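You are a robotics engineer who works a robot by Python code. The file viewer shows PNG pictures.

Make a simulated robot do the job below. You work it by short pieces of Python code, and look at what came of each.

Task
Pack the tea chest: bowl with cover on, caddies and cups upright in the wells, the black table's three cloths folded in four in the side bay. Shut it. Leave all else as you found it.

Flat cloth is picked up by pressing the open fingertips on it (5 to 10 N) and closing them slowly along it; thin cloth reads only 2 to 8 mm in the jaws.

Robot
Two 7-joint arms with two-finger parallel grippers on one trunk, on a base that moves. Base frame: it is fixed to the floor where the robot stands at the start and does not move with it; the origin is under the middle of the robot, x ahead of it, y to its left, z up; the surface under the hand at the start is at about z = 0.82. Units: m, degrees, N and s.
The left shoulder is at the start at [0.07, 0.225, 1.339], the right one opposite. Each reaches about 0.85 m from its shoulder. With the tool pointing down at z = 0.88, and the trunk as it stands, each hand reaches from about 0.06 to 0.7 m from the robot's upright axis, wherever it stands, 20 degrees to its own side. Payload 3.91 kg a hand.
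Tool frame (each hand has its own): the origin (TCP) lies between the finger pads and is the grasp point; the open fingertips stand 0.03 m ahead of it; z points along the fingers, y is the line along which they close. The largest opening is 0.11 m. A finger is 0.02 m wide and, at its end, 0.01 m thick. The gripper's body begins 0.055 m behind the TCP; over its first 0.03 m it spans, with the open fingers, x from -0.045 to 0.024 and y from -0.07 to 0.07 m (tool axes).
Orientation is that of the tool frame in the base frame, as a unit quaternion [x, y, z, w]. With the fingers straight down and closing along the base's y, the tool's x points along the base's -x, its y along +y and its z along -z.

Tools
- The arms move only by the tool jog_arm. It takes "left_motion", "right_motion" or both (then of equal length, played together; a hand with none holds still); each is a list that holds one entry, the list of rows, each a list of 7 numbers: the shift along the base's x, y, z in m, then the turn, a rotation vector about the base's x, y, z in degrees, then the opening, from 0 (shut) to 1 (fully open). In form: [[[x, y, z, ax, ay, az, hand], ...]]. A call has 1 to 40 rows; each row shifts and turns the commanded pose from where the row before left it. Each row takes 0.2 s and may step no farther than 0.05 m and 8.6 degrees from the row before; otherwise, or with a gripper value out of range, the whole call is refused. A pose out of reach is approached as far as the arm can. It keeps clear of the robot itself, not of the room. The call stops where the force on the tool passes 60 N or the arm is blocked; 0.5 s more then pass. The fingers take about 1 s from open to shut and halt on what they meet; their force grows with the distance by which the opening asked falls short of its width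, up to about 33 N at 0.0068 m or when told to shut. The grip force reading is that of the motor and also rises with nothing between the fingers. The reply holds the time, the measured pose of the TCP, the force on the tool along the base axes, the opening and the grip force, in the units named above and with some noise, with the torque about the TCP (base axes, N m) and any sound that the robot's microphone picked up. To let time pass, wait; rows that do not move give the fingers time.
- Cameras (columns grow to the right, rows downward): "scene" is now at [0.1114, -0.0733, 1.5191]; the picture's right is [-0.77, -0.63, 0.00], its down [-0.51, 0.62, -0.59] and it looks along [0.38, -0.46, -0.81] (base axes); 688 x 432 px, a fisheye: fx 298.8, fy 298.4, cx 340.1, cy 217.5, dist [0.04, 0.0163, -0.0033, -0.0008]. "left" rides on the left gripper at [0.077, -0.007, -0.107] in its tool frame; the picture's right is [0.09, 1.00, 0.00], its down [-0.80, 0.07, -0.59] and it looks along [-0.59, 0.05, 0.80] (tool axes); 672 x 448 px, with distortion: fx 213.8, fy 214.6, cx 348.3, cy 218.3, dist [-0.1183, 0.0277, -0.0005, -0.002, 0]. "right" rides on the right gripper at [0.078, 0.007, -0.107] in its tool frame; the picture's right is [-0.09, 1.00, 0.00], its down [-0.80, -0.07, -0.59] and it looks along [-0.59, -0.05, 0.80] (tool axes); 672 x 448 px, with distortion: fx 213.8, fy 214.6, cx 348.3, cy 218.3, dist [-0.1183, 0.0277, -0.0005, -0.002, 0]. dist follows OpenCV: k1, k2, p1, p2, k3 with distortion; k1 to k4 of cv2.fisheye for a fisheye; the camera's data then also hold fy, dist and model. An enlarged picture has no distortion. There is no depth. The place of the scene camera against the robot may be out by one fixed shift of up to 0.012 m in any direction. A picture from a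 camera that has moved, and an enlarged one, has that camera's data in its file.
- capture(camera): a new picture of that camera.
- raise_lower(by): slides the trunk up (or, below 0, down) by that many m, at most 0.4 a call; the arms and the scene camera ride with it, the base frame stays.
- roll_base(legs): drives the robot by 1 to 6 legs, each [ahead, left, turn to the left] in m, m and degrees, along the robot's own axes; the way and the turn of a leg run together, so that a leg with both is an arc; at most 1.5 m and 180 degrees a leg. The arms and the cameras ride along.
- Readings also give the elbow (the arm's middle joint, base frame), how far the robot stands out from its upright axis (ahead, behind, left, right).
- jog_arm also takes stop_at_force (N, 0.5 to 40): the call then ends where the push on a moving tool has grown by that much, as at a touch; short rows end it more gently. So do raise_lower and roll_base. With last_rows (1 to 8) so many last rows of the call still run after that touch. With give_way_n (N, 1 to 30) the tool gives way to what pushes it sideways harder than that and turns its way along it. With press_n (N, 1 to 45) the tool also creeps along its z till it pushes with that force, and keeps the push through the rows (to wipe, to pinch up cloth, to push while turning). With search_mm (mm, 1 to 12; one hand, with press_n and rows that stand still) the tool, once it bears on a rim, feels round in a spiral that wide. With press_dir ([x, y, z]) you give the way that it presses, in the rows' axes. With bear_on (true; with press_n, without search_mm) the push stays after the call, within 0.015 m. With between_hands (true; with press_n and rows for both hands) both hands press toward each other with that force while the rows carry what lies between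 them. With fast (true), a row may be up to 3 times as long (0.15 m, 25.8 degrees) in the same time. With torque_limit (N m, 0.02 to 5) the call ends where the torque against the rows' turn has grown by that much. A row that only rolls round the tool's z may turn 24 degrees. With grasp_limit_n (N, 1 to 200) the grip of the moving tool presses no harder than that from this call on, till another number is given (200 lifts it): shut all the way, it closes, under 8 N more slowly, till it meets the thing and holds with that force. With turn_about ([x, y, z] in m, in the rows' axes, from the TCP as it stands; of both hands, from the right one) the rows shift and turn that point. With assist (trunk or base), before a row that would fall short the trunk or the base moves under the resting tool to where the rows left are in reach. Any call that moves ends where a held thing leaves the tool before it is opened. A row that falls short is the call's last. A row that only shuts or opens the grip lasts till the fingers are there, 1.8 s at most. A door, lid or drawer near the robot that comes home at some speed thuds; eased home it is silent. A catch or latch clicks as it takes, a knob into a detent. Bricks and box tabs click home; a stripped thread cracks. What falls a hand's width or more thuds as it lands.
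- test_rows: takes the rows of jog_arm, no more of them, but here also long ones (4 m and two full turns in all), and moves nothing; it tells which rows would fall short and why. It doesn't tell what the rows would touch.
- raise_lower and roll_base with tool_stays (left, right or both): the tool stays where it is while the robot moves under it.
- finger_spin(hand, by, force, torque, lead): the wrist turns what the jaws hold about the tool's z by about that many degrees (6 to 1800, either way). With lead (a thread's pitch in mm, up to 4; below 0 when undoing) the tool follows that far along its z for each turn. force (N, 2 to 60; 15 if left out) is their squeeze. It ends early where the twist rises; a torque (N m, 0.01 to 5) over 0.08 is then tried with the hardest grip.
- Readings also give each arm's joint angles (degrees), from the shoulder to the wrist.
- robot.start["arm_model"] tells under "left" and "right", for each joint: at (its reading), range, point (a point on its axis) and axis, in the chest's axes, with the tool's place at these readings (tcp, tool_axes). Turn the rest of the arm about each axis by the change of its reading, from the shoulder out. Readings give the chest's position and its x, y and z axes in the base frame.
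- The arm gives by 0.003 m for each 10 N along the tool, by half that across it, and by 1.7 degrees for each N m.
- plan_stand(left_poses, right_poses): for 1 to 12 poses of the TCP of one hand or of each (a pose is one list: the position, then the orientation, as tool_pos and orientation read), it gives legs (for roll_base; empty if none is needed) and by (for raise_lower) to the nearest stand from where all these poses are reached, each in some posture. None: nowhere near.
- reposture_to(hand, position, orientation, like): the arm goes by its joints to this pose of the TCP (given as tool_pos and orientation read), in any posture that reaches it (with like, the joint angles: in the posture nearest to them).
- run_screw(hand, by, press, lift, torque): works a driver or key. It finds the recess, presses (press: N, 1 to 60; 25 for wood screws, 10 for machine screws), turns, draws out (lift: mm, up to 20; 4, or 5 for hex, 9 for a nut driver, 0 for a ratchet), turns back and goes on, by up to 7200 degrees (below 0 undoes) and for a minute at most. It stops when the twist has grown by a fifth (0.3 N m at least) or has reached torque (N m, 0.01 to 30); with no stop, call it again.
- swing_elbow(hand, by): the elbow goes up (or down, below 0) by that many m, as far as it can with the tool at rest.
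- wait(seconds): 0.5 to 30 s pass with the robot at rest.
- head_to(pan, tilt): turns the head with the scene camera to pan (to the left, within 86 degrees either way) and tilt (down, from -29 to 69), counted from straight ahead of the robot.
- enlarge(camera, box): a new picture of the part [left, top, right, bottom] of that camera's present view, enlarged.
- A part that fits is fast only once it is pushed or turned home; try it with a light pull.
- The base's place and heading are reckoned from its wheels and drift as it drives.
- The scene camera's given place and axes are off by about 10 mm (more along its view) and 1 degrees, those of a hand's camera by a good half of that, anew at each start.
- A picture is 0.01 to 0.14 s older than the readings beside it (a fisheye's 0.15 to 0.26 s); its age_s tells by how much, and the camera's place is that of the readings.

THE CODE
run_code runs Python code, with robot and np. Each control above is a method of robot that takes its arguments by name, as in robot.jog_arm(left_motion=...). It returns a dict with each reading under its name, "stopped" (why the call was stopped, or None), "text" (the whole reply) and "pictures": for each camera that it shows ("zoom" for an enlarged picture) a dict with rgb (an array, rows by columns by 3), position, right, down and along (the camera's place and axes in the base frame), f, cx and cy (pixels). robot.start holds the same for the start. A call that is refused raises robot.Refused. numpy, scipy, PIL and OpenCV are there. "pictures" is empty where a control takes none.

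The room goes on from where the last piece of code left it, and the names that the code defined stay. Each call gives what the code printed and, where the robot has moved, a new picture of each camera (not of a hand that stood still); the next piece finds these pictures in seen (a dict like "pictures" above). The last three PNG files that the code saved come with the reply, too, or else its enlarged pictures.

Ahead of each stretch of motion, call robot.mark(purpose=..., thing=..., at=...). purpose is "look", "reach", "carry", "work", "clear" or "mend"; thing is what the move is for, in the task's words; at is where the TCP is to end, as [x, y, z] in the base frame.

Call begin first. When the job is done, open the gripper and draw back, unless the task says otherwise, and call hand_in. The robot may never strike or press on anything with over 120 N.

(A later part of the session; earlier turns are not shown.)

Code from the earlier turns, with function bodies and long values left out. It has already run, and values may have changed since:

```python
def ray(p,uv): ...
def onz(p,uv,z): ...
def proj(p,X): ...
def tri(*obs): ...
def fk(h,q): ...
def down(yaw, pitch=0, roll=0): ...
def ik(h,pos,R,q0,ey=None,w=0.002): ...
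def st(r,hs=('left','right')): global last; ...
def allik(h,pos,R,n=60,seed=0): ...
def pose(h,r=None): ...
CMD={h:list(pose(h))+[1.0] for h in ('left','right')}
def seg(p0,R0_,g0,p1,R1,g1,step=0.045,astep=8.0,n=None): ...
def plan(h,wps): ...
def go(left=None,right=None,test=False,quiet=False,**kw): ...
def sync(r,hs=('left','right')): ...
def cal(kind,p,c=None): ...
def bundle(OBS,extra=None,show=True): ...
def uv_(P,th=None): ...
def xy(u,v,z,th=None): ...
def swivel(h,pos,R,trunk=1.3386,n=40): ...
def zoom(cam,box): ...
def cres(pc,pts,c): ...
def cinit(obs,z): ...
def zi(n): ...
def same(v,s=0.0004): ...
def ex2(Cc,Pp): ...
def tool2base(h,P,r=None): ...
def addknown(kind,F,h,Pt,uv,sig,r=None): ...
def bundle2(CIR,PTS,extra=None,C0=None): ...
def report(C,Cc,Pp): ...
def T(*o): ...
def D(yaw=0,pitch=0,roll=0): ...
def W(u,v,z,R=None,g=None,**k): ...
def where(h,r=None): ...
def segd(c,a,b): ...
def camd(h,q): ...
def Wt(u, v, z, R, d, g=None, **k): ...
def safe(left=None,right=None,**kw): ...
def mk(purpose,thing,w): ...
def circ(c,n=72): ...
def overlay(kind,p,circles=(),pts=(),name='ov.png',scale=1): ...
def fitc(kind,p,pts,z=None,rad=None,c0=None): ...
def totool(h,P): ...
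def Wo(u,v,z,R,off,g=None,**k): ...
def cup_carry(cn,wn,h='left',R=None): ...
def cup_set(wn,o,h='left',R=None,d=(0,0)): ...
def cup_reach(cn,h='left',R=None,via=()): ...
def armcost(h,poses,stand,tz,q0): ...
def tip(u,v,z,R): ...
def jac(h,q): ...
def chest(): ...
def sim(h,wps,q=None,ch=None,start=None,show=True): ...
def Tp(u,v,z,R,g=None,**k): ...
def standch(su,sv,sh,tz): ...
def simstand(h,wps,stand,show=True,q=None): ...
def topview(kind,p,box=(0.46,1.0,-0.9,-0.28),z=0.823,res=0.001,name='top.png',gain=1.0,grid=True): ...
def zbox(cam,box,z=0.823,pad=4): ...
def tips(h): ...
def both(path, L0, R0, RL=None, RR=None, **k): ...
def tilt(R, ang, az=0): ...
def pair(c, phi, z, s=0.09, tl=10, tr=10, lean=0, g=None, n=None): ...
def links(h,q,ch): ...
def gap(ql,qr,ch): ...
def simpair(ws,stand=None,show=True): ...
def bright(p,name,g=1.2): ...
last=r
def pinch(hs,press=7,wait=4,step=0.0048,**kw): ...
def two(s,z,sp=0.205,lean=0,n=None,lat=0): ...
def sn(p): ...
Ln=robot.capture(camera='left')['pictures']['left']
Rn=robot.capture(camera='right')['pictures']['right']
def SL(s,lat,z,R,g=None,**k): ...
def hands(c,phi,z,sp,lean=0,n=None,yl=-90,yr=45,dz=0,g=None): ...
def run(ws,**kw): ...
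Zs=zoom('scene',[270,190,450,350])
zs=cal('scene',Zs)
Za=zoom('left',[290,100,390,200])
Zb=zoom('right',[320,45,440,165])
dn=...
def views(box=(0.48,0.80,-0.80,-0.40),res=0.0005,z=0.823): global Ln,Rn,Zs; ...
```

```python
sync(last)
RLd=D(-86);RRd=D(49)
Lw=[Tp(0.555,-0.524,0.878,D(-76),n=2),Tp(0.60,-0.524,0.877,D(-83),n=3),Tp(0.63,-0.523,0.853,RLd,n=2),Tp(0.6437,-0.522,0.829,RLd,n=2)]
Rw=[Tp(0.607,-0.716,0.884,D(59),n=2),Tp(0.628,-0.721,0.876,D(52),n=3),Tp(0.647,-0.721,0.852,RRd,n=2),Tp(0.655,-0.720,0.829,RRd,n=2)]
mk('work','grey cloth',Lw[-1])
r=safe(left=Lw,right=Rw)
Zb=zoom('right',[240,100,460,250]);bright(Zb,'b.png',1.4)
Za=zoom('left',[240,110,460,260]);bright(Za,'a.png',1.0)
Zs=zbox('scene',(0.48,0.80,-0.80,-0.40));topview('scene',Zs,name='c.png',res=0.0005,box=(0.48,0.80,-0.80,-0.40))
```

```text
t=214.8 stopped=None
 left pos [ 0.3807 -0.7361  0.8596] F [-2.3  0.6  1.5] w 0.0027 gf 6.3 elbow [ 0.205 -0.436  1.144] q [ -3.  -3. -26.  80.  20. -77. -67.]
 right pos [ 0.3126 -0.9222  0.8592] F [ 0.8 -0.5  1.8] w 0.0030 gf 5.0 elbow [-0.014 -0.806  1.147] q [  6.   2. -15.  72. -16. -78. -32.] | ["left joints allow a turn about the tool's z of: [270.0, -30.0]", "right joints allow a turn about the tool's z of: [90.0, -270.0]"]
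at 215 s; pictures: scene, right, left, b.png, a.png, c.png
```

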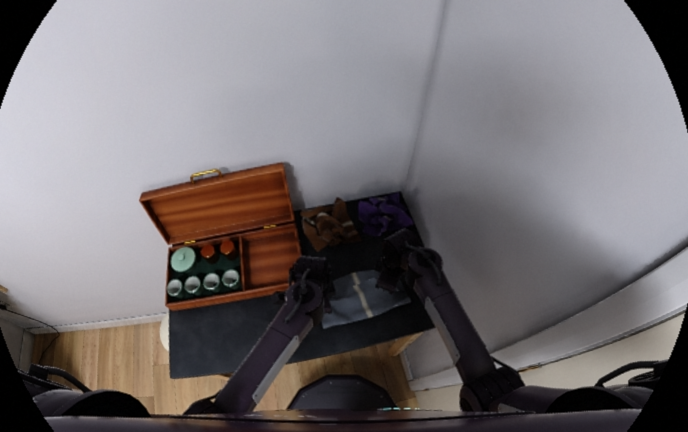

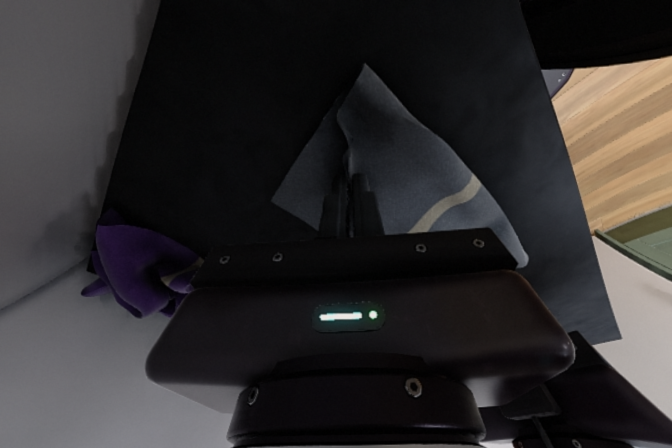

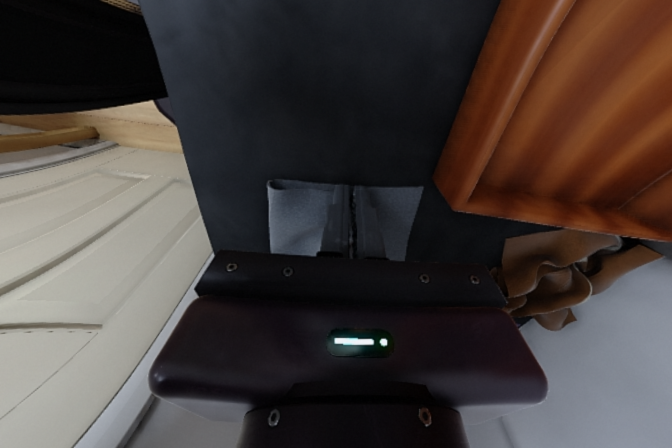

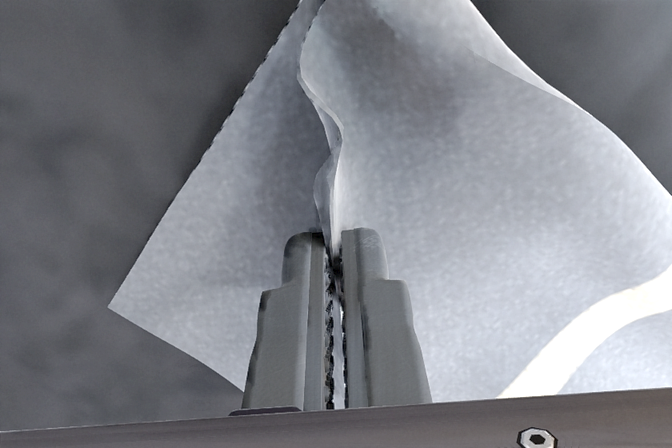

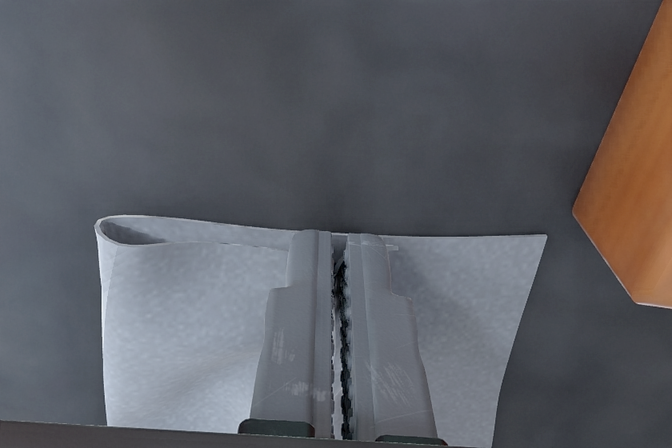

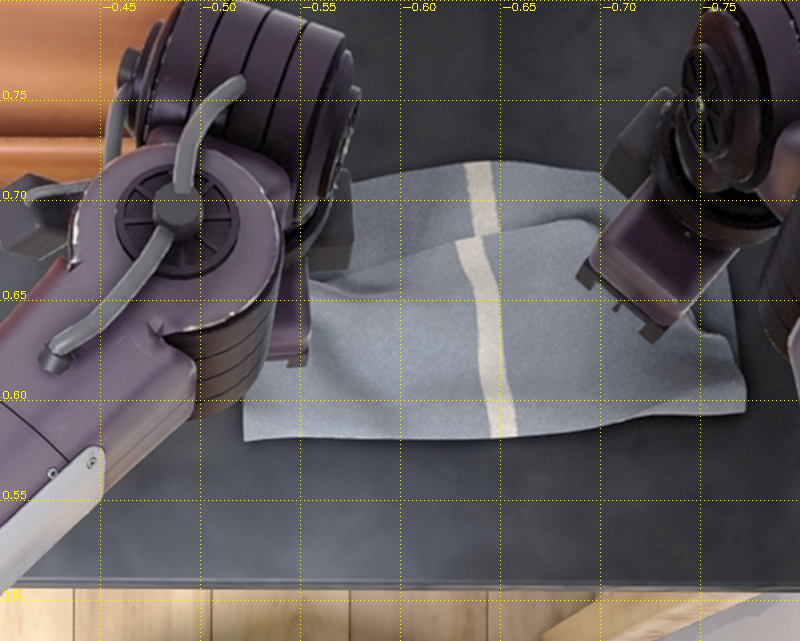

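```python
sync(last)
def unpinch(dirs,w=0.05,press=3,n=6):
    a={}
    for h,az in dirs.items():
        d=xy(np.cos(np.radians(az)),np.sin(np.radians(az)),0)*(w-0.003)/2
        ws=np.linspace(0.003,w,n+1)[1:]
        a[h+'_motion']=[[[0,0,0,0,0,0,0]]*4+[[d[0]/n,d[1]/n,0,0,0,0,float(x/0.11)] for x in ws]+[[0,0,0,0,0,0,w/0.11]]]
    r=robot.jog_arm(**a,press_n=press);st(r,tuple(dirs));sync(r,tuple(dirs))
    for h in dirs: CMD[h][2]=w/0.11;print(h,tips(h))
    return r
L=tips('left');R_=tips('right')
r=safe(left=[Tp(L[0],L[1],0.8255,RLd,n=1)],right=[Tp(R_[0],R_[1],0.8255,RRd,n=1)],quiet=True)
mk('clear','grey cloth',Tp(L[0]+0.022,L[1],0.86,RLd))
r=unpinch({'left':4,'right':-41},w=0.047)
L=tips('left');R_=tips('right')
r=safe(left=[Tp(L[0]-0.002,L[1],0.835,RLd,n=1),Tp(L[0]-0.012,L[1],0.87,RLd,n=2)],right=[Tp(R_[0],R_[1],0.835,RRd,n=1),Tp(R_[0]-0.01,R_[1],0.87,RRd,n=2)])
views()
```

```text
t=218.6 stopped=None
 left pos [ 0.4019 -0.7431  0.855 ] F [-4.1  1.4 -0.7] w 0.0467 gf 0.1 elbow [ 0.215 -0.45   1.145] q [  0.  -4. -23.  76.  18. -76. -67.]
 right pos [ 0.3216 -0.9415  0.8553] F [-0.7  0.6  0.5] w 0.0470 gf 0.1 elbow [-0.002 -0.817  1.15 ] q [  9.   2. -14.  68. -16. -76. -32.] | ["left joints allow a turn about the tool's z of: [270.0, -20.0]", "right joints allow a turn about the tool's z of: [90.0, -270.0]"]
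left [ 0.6659 -0.52    0.825 ]
right [ 0.6717 -0.7341  0.8253]
t=219.7 stopped=None
 left pos [ 0.3904 -0.7373  0.9003] F [-1.6 -0.5 -0.7] w 0.0467 gf 0.1 elbow [ 0.215 -0.429  1.143] q [ -2.  -1. -27.  86.  21. -85. -66.]
 right pos [ 0.3113 -0.9374  0.8997] F [1.2 0.2 1.5] w 0.0470 gf 0.0 elbow [-0.018 -0.802  1.146] q [  5.   1. -11.  80. -19. -84. -32.] | ["left joints allow a turn about the tool's z of: [270.0, -70.0]", "right joints allow a turn about the tool's z of: [130.0, -270.0]"]
at 220 s; pictures: scene, right, left, a.png, b.png, c.png
```

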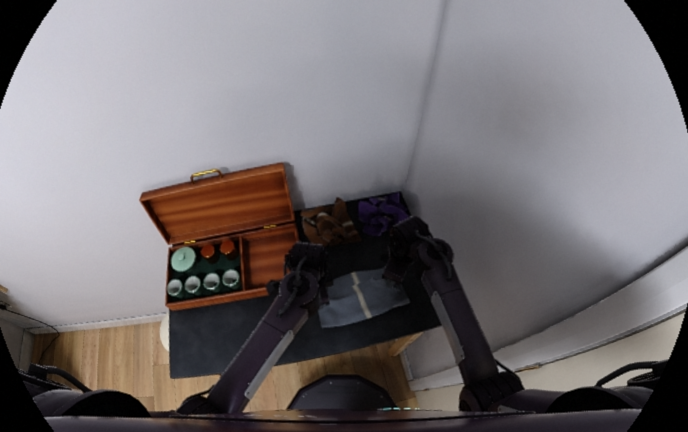

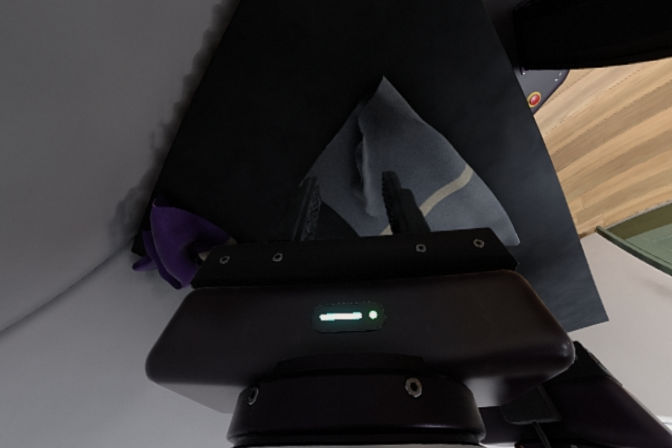

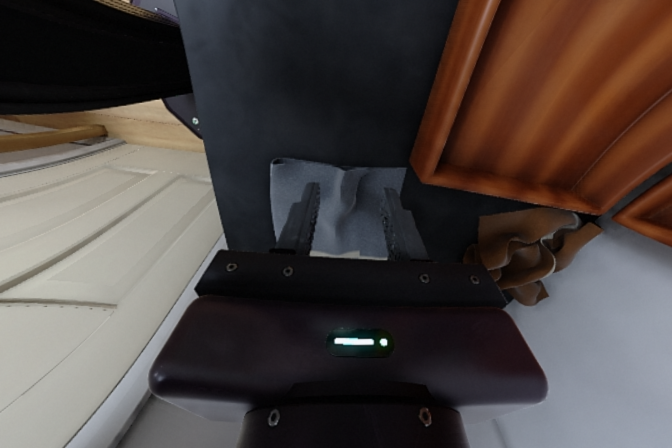

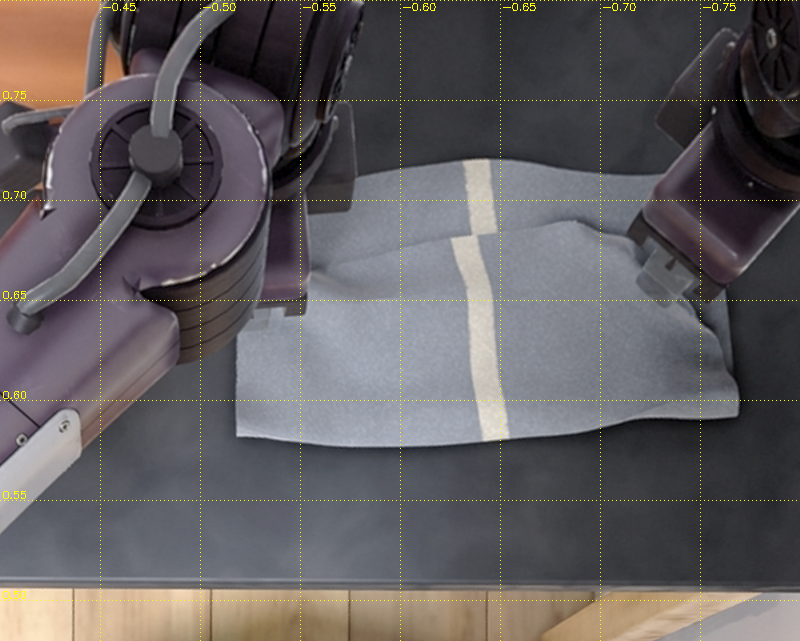

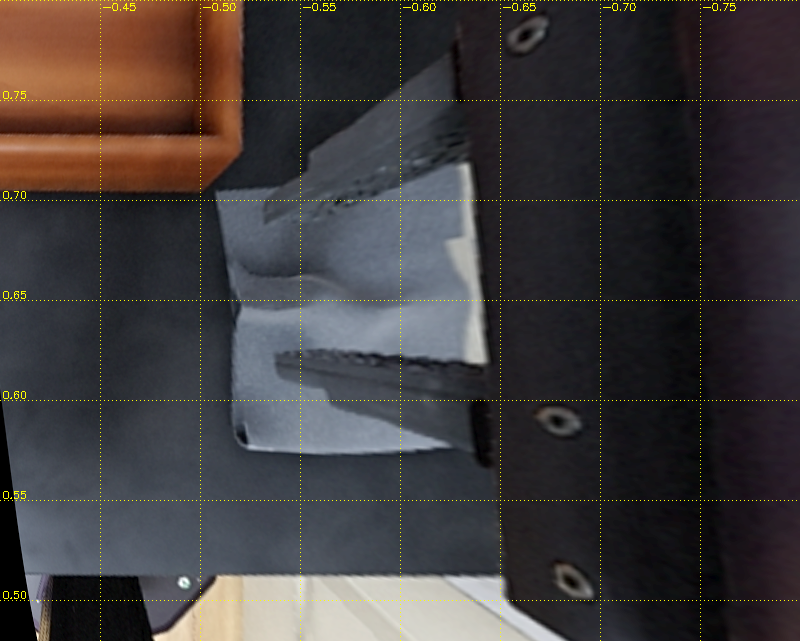

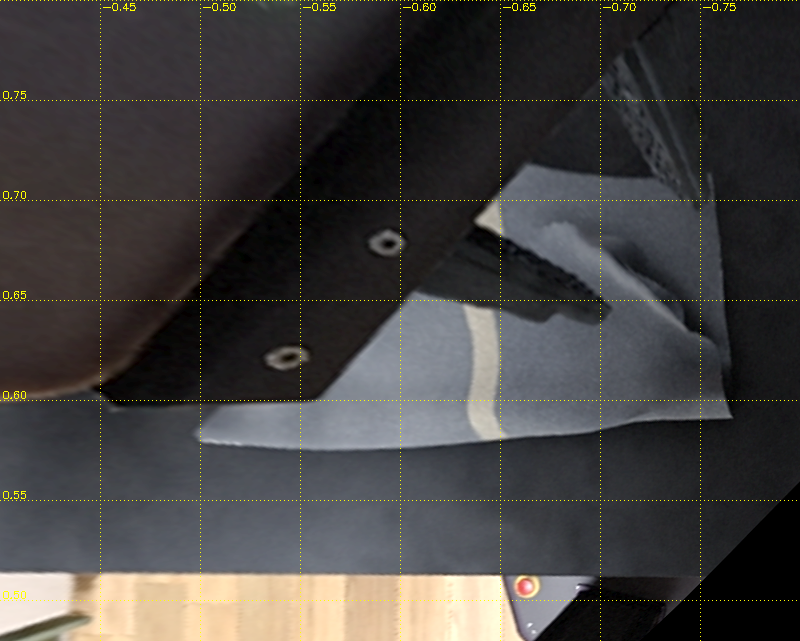

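```python
Za=zoom('left',[260,140,420,260]);bright(Za,'a.png',1.0)
Zb=zoom('right',[290,80,450,240]);bright(Zb,'b.png',1.4)
Zc=zoom('scene',[365,260,420,320]);bright(Zc,'c.png',1.0)
```

```text
at 220 s; pictures: a.png, b.png, c.png
```

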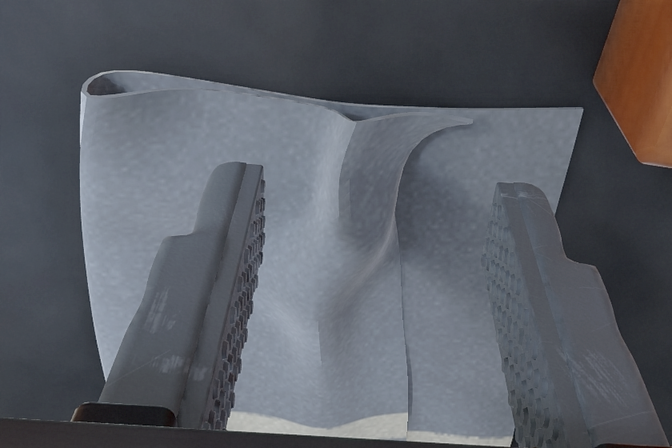

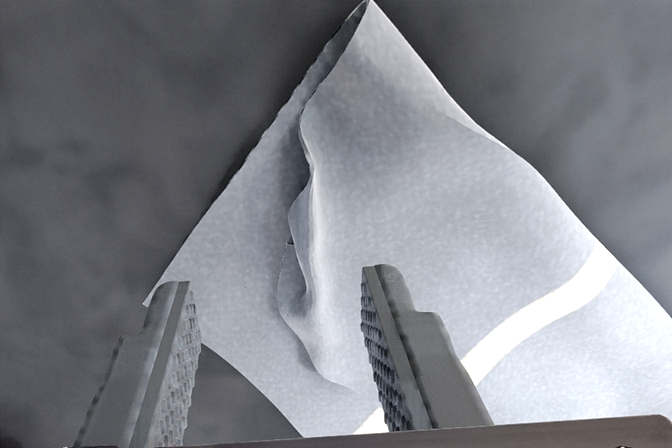

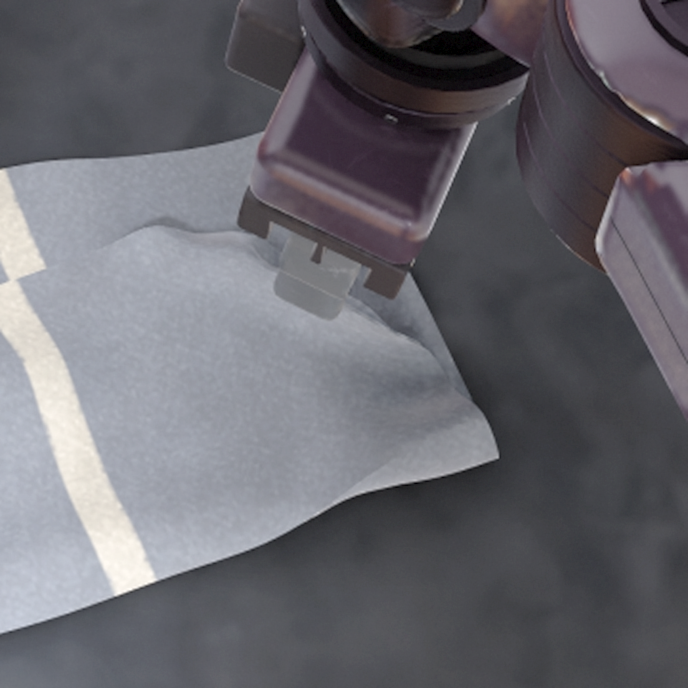

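```python
za=cal('left',Za);zb=cal('right',Zb);zc=cal('scene',Zc)
for z in (0.835,0.843):
    print(z,'left apex',uv_(onz(za,[(355,121),(343,170),(340,215)],z)).round(4).tolist())
    print(z,'right apex',uv_(onz(zb,[(312,175),(315,240),(314,300),(316,350)],z)).round(4).tolist())
    print(z,'scene ridge',uv_(onz(zc,[(160,226),(245,240),(350,300),(420,342)],z)).round(4).tolist())
print('left tip',uv_(onz(za,[(472,122),(583,108)],0.824)),'right flap',uv_(onz(zb,[(290,243),(278,290),(289,215),(143,303)],0.825)))
```

```text
0.835 left apex [[0.6468, -0.5157, 0.835], [0.6457, -0.5294, 0.835], [0.6467, -0.5428, 0.835]]
0.835 right apex [[0.6342, -0.745, 0.835], [0.648, -0.7292, 0.835], [0.6635, -0.7134, 0.835], [0.6775, -0.6976, 0.835]]
0.835 scene ridge [[0.6845, -0.6861, 0.835], [0.6737, -0.7112, 0.835], [0.6469, -0.7372, 0.835], [0.6289, -0.7539, 0.835]]
0.843 left apex [[0.6465, -0.5121, 0.843], [0.6454, -0.5253, 0.843], [0.6464, -0.538, 0.843]]
0.843 right apex [[0.633, -0.747, 0.843], [0.6462, -0.7318, 0.843], [0.661, -0.7167, 0.843], [0.6744, -0.7017, 0.843]]
0.843 scene ridge [[0.6815, -0.6845, 0.843], [0.6708, -0.7093, 0.843], [0.6444, -0.735, 0.843], [0.6265, -0.7516, 0.843]]
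left tip [[ 0.6774 -0.5161  0.824 ]
 [ 0.7046 -0.5078  0.824 ]] right flap [[ 0.6571 -0.7315  0.825 ]
 [ 0.6731 -0.7219  0.825 ]
 [ 0.6503 -0.7387  0.825 ]
 [ 0.7122 -0.7548  0.825 ]]
at 220 s; pictures: none, as the robot has not moved
```

```python
sync(last)
pr=np.array([0.6555,-0.7225]);RRd=D(47)
mk('mend','grey cloth',Tp(0.663,-0.525,0.822,RLd))
r=safe(left=[Tp(0.648,-0.525,0.85,RLd,0.29,n=2),Tp(0.648,-0.525,0.8238,RLd,n=3),dict(n=3)],right=[Tp(*pr,0.852,RRd,0.32,n=2),Tp(*pr,0.8295,RRd,n=3),dict(g=0.2,n=1),dict(g=0.125,n=1),dict(g=0,n=1)])
d=xy(0.997,0.07,0)*0.016
rows=[[0,0,0,0,0,0,0.29]]*5+[[d[0]/4,d[1]/4,0,0,0,0,0.29+0.29*(i+1)/4] for i in range(4)]+[[0,0,0,0,0,0,0.58]]
r=robot.jog_arm(left_motion=[rows],press_n=6);st(r);sync(r);CMD['left'][2]=0.58;print(tips('left'),tips('right'))
Za=zoom('left',[260,140,420,260]);bright(Za,'a.png',1.0)
Zb=zoom('right',[270,90,430,250]);bright(Zb,'b.png',1.4)
```

```text
t=222.5 stopped=None
 left pos [ 0.3841 -0.741   0.8543] F [-2.2  0.6  2.7] w 0.0318 gf 0.1 elbow [ 0.209 -0.442  1.144] q [ -2.  -4. -26.  77.  18. -77. -65.]
 right pos [ 0.312  -0.9244  0.8594] F [-0.6 -0.6  2.4] w 0.0025 gf 32.7 elbow [-0.016 -0.807  1.147] q [  6.   2. -16.  72. -16. -77. -30.] | ["left joints allow a turn about the tool's z of: [270.0, -20.0]", "right joints allow a turn about the tool's z of: [90.0, -270.0]"]
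t=224.7 stopped=None
 left pos [ 0.398  -0.7465  0.8525] F [-3.6  2.1  5. ] w 0.0635 gf 0.5 elbow [ 0.216 -0.452  1.145] q [  0.  -5. -24.  75.  17. -76. -65.]
 right pos [ 0.3116 -0.9246  0.8596] F [ 0.2 -1.3  1.9] w 0.0025 gf 33.5 elbow [-0.016 -0.808  1.147] q [  6.   2. -16.  72. -16. -77. -30.] | ["left joints allow a turn about the tool's z of: [270.0, -20.0]"]
[ 0.6636 -0.5248  0.8225] [ 0.6558 -0.7225  0.8296]
at 225 s; pictures: scene, right, left, a.png, b.png
```

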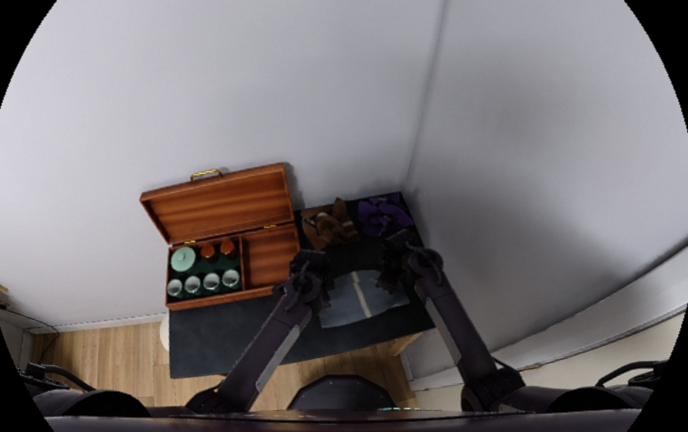

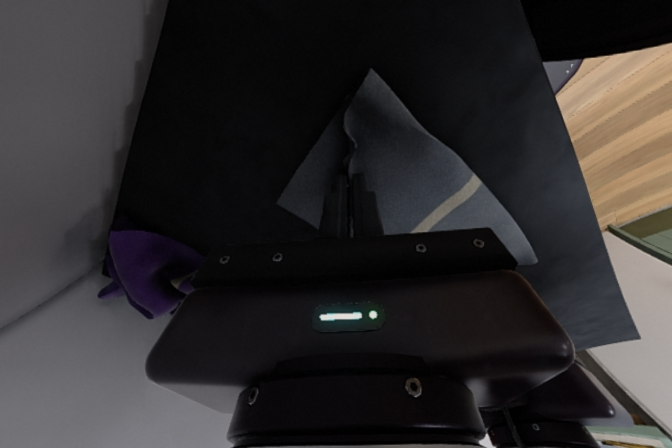

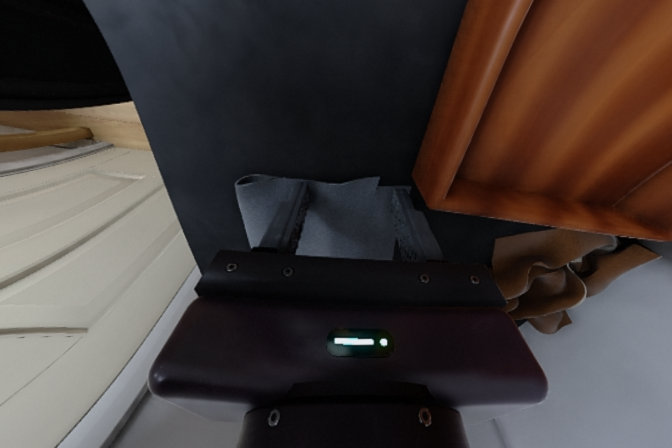

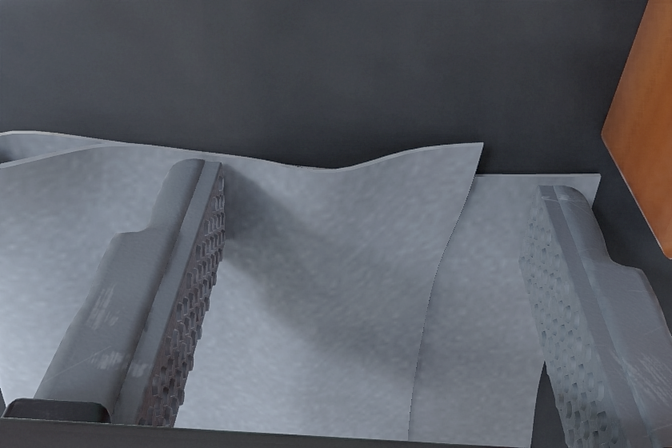

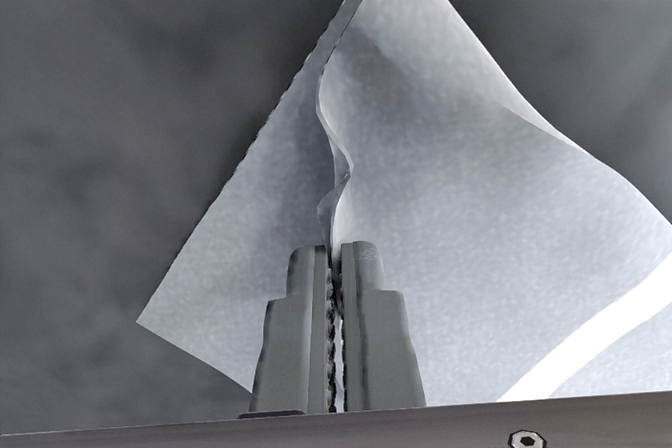

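```python
sync(last,['left'])
L=tips('left')
mk('mend','grey cloth',Tp(0.697,-0.524,0.822,RLd))
r=safe(left=[Tp(L[0],L[1],0.832,RLd,n=1),Tp(0.6855,-0.524,0.834,RLd,0.25,n=3),Tp(0.6855,-0.524,0.8238,RLd,n=2)],quiet=True)
d=xy(0.997,0.07,0)*0.0125
rows=[[0,0,0,0,0,0,0.25]]*5+[[d[0]/4,d[1]/4,0,0,0,0,g] for g in (0.195,0.14,0.085,0.03)]+[[0,0,0,0,0,0,0.03]]
r=robot.jog_arm(left_motion=[rows],press_n=5);st(r);sync(r);CMD['left'][2]=0.03;print(tips('left'),tips('right'))
Za=zoom('left',[240,140,400,260]);bright(Za,'a.png',1.0)
```

```text
t=229.1 stopped=None
 left pos [ 0.4309 -0.7593  0.8524] F [-3.4  2.1  5.3] w 0.0000 gf 20.6 elbow [ 0.235 -0.474  1.149] q [  6.  -6. -20.  69.  14. -76. -66.]
 right pos [ 0.3117 -0.9246  0.8598] F [ 0.2 -1.1  2. ] w 0.0025 gf 32.9 elbow [-0.016 -0.807  1.147] q [  6.   2. -16.  73. -16. -77. -30.] | ["left joints allow a turn about the tool's z of: [260.0, -10.0]"]
[ 0.6989 -0.5234  0.8224] [ 0.6559 -0.7225  0.8298]
at 229 s; pictures: scene, left, a.png
```

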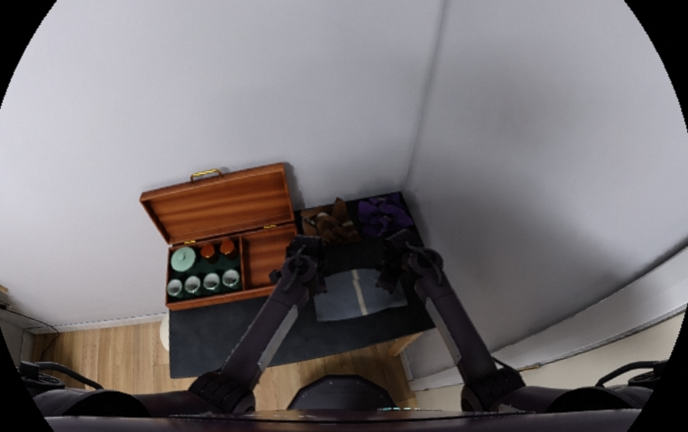

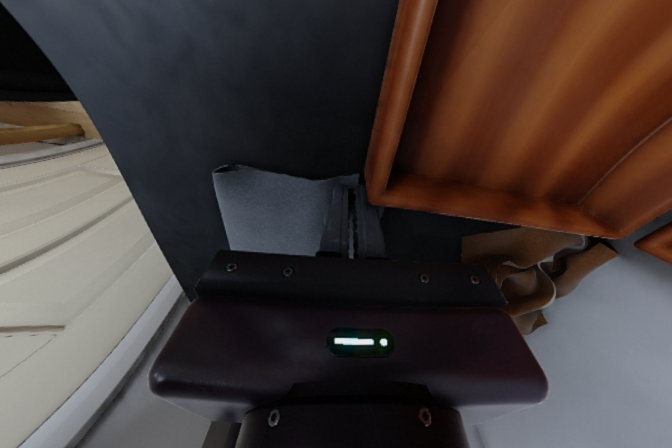

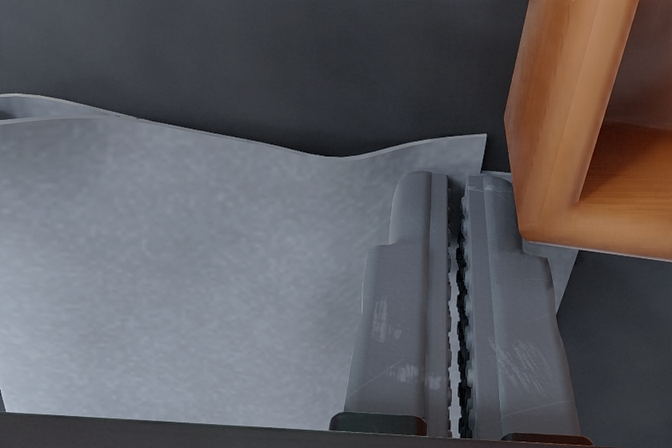

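```python
L=tips('left')
r=safe(left=[Tp(L[0],L[1],0.83,RLd,n=1),Tp(0.672,-0.523,0.835,RLd,0.4,n=3),Tp(0.672,-0.523,0.8245,RLd,n=2)],quiet=True)
Za0=zoom('left',[240,130,440,270]);bright(Za0,'a.png',1.0)
r=pinch(('left',),press=6)
Za=zoom('left',[270,140,430,260]);bright(Za,'b.png',1.0)
```

```text
t=234.4 stopped=None
 left pos [ 0.4067 -0.7481  0.8524] F [-1.4  0.3  7.1] w 0.0025 gf 32.8 elbow [ 0.221 -0.456  1.146] q [  2.  -5. -22.  73.  15. -76. -64.] | ["left joints allow a turn about the tool's z of: [270.0, -20.0]"]
left tips [ 0.6722 -0.5228  0.8224]
at 234 s; pictures: scene, left, a.png, b.png
```

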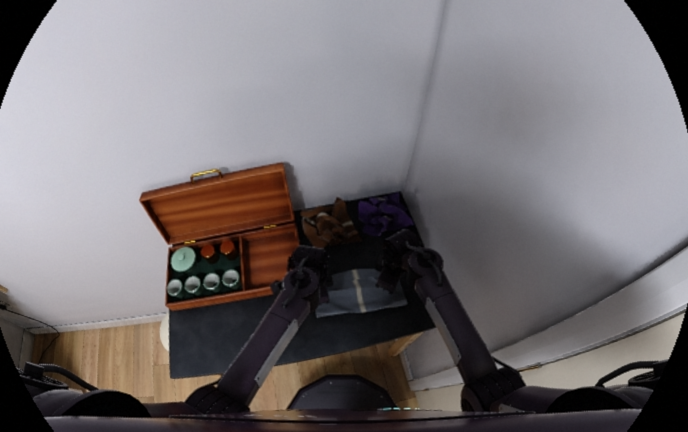

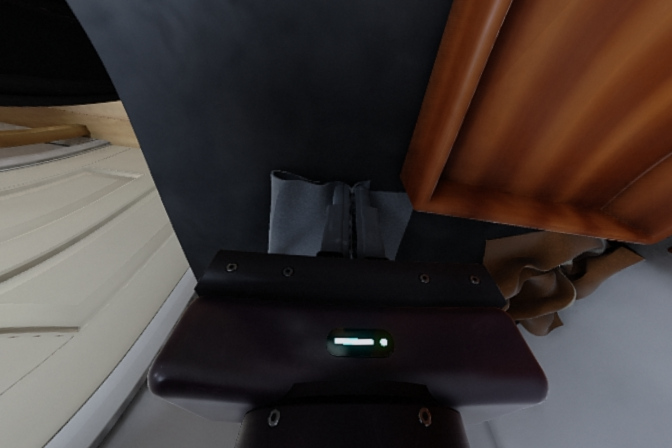

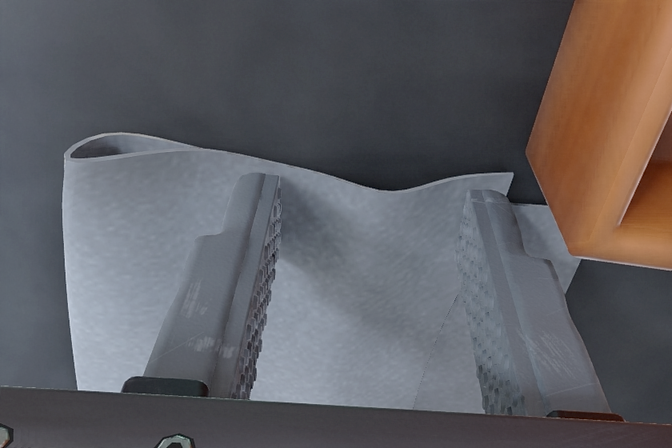

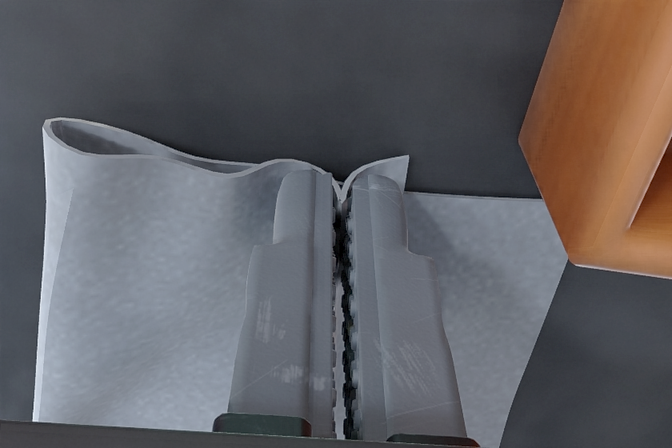

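```python
r=unpinch({'left':4},w=0.052,press=5)
Za=zoom('left',[240,130,440,270]);bright(Za,'a.png',1.0)
sync(last,['right'])
Rt=tilt(RRd,28,-12)
Rw=[Tp(0.668,-0.724,0.846,tilt(RRd,14,-12),n=3),Tp(0.688,-0.726,0.852,Rt,n=3)]
sim('right',Rw)
mk('mend','grey cloth',Rw[-1])
r=safe(right=Rw)
Zb=zoom('right',[270,110,430,250]);bright(Zb,'b.png',1.4)
Zc=zoom('scene',[365,250,425,310]);bright(Zc,'c.png',1.0)
```

```text
t=237.0 stopped=None
 left pos [ 0.4288 -0.7562  0.8523] F [-4.8  1.   5.8] w 0.0517 gf 0.1 elbow [ 0.235 -0.471  1.149] q [  6.  -6. -20.  69.  13. -76. -65.] | ["left joints allow a turn about the tool's z of: [260.0, -20.0]"]
left [ 0.6956 -0.5212  0.8223]
   right [ 0.661 -0.722  0.875] [1, 10, -24, 82, -9, -66, -27] wall 0.052 cam 0.106 err 0.000 elb [ 0.09 -0.26 -0.3 ]
   right [ 0.674 -0.723  0.878] [0, 17, -35, 85, 4, -52, -26] wall 0.021 cam 0.112 err 0.000 elb [ 0.08 -0.3  -0.29]
   worst wall 0.021 cam 0.099 err 0.000
t=238.6 stopped=None
 right pos [ 0.3286 -0.9326  0.8784] F [-0.7  2.4  0.6] w 0.0025 gf 33.6 elbow [-0.087 -0.843  1.153] q [ -0.  17. -35.  86.   4. -53. -25.] | ["right joints allow a turn about the tool's z of: [80.0, -270.0]"]
at 239 s; pictures: scene, right, left, a.png, b.png, c.png
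```

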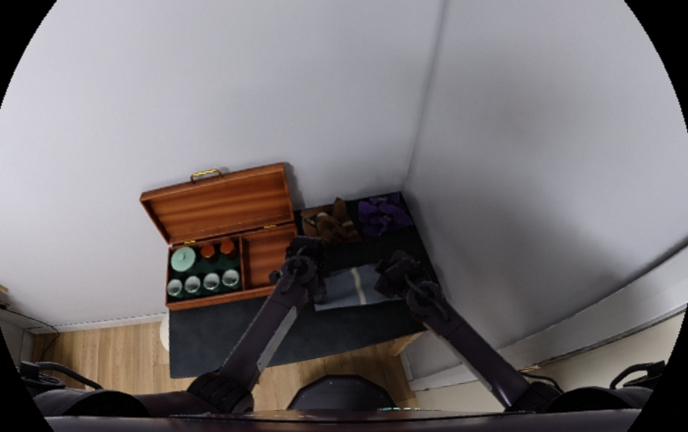

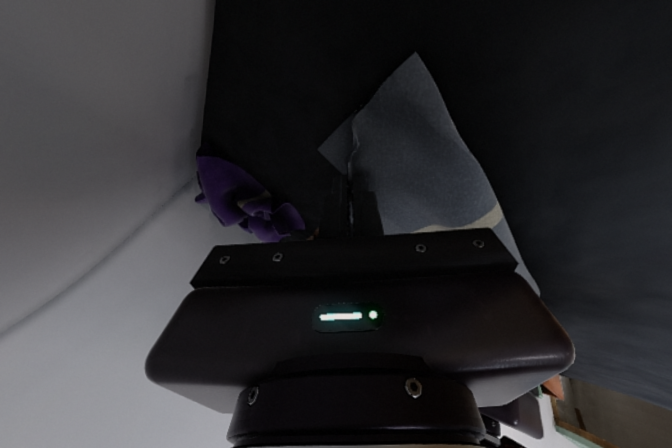

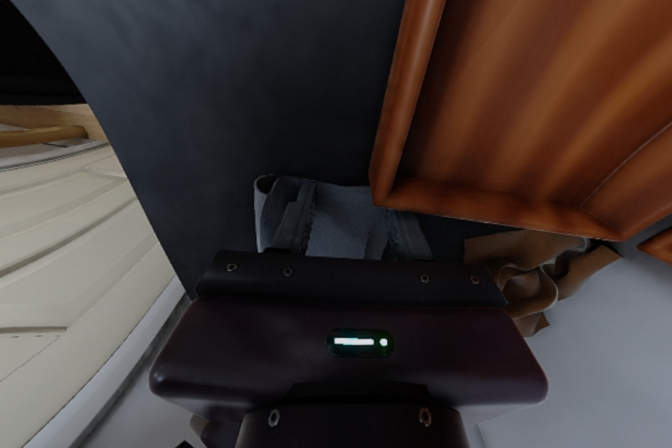

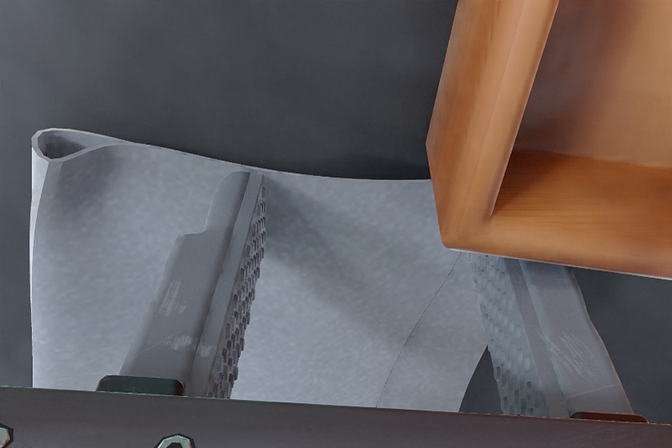

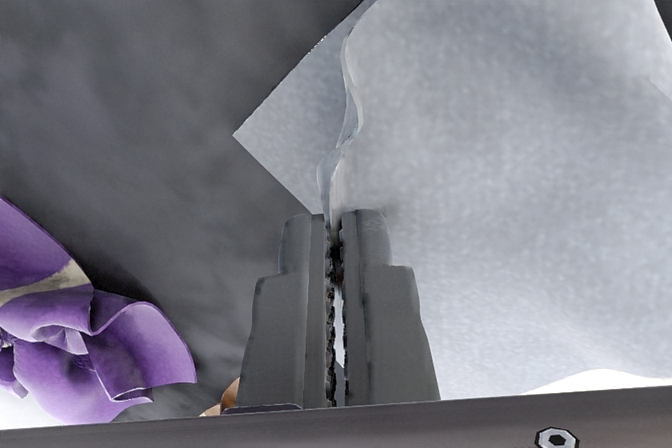

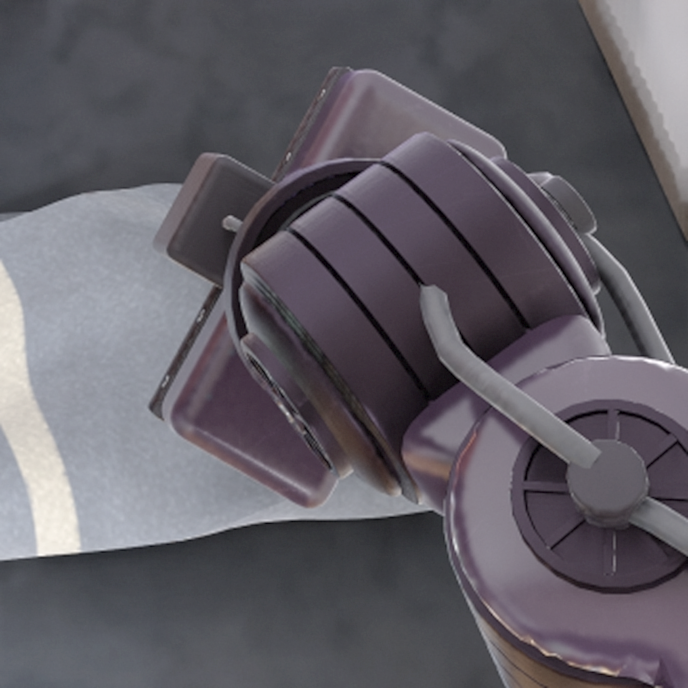

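```python
sync(last,['right'])
Rw=[Tp(0.692,-0.731,0.843,tilt(RRd,26,-10),n=2),Tp(0.686,-0.727,0.833,tilt(RRd,18,-10),n=2),Tp(0.679,-0.723,0.827,RRd,n=3),Tp(0.679,-0.723,0.8245,RRd,n=1)]
print(sim('right',Rw,show=False)[1])
r=safe(right=Rw)
Zb=zoom('right',[270,110,430,250]);bright(Zb,'a.png',1.4)
r=unpinch({'right':-43},w=0.04,press=5)
Zb=zoom('right',[270,110,430,250]);bright(Zb,'b.png',1.4)
```

```text
[np.float64(0.025312713826603828), np.float64(0.098), np.float64(2.0000765944085858e-05)]
t=240.6 stopped=None
 right pos [ 0.3332 -0.935   0.8566] F [ 2.2 -0.6  4.6] w 0.0025 gf 32.7 elbow [ 0.007 -0.823  1.153] q [ 12.   2. -17.  66. -18. -75. -27.] | ["right joints allow a turn about the tool's z of: [80.0, -270.0]"]
t=243.2 stopped=None
 right pos [ 0.3402 -0.9522  0.8524] F [-0.4  1.4  1.5] w 0.0398 gf 0.2 elbow [ 0.02  -0.831  1.158] q [ 14.   2. -15.  61. -18. -74. -28.] | ["right joints allow a turn about the tool's z of: [80.0, -270.0]"]
right [ 0.6931 -0.7363  0.8224]
at 243 s; pictures: scene, right, a.png, b.png
```

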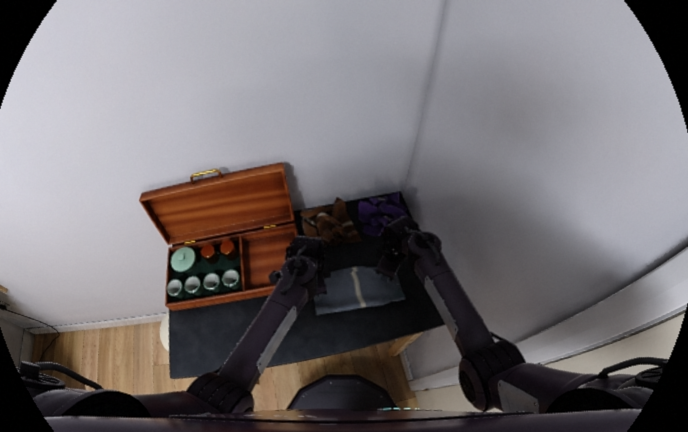

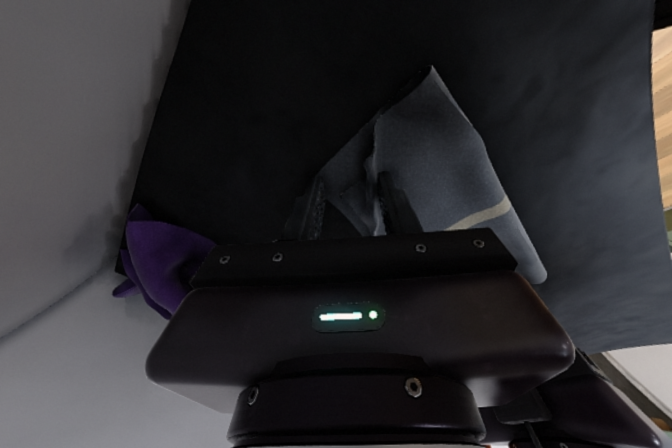

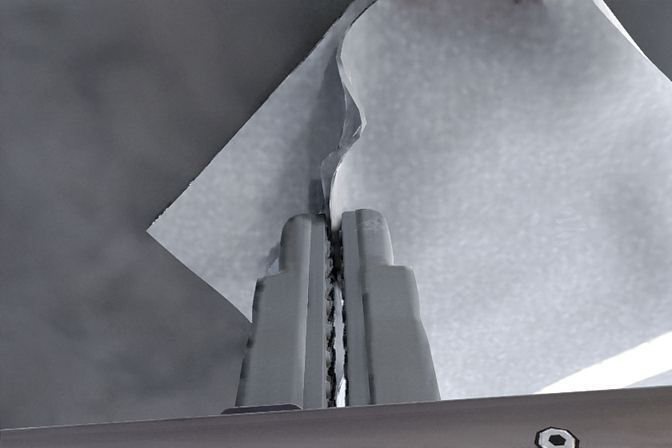

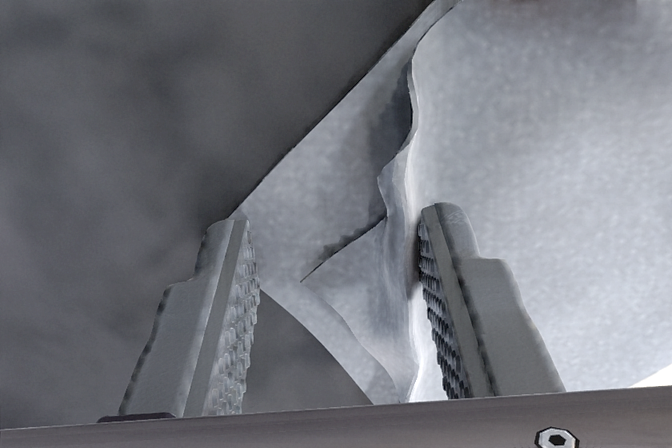

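```python
print(tips('left'),tips('right'))
views((0.5,1.0,-0.9,-0.3))
```

```text
[ 0.6965 -0.5219  0.8224] [ 0.6931 -0.7363  0.8224]
at 243 s; pictures: a.png, b.png, c.png
```

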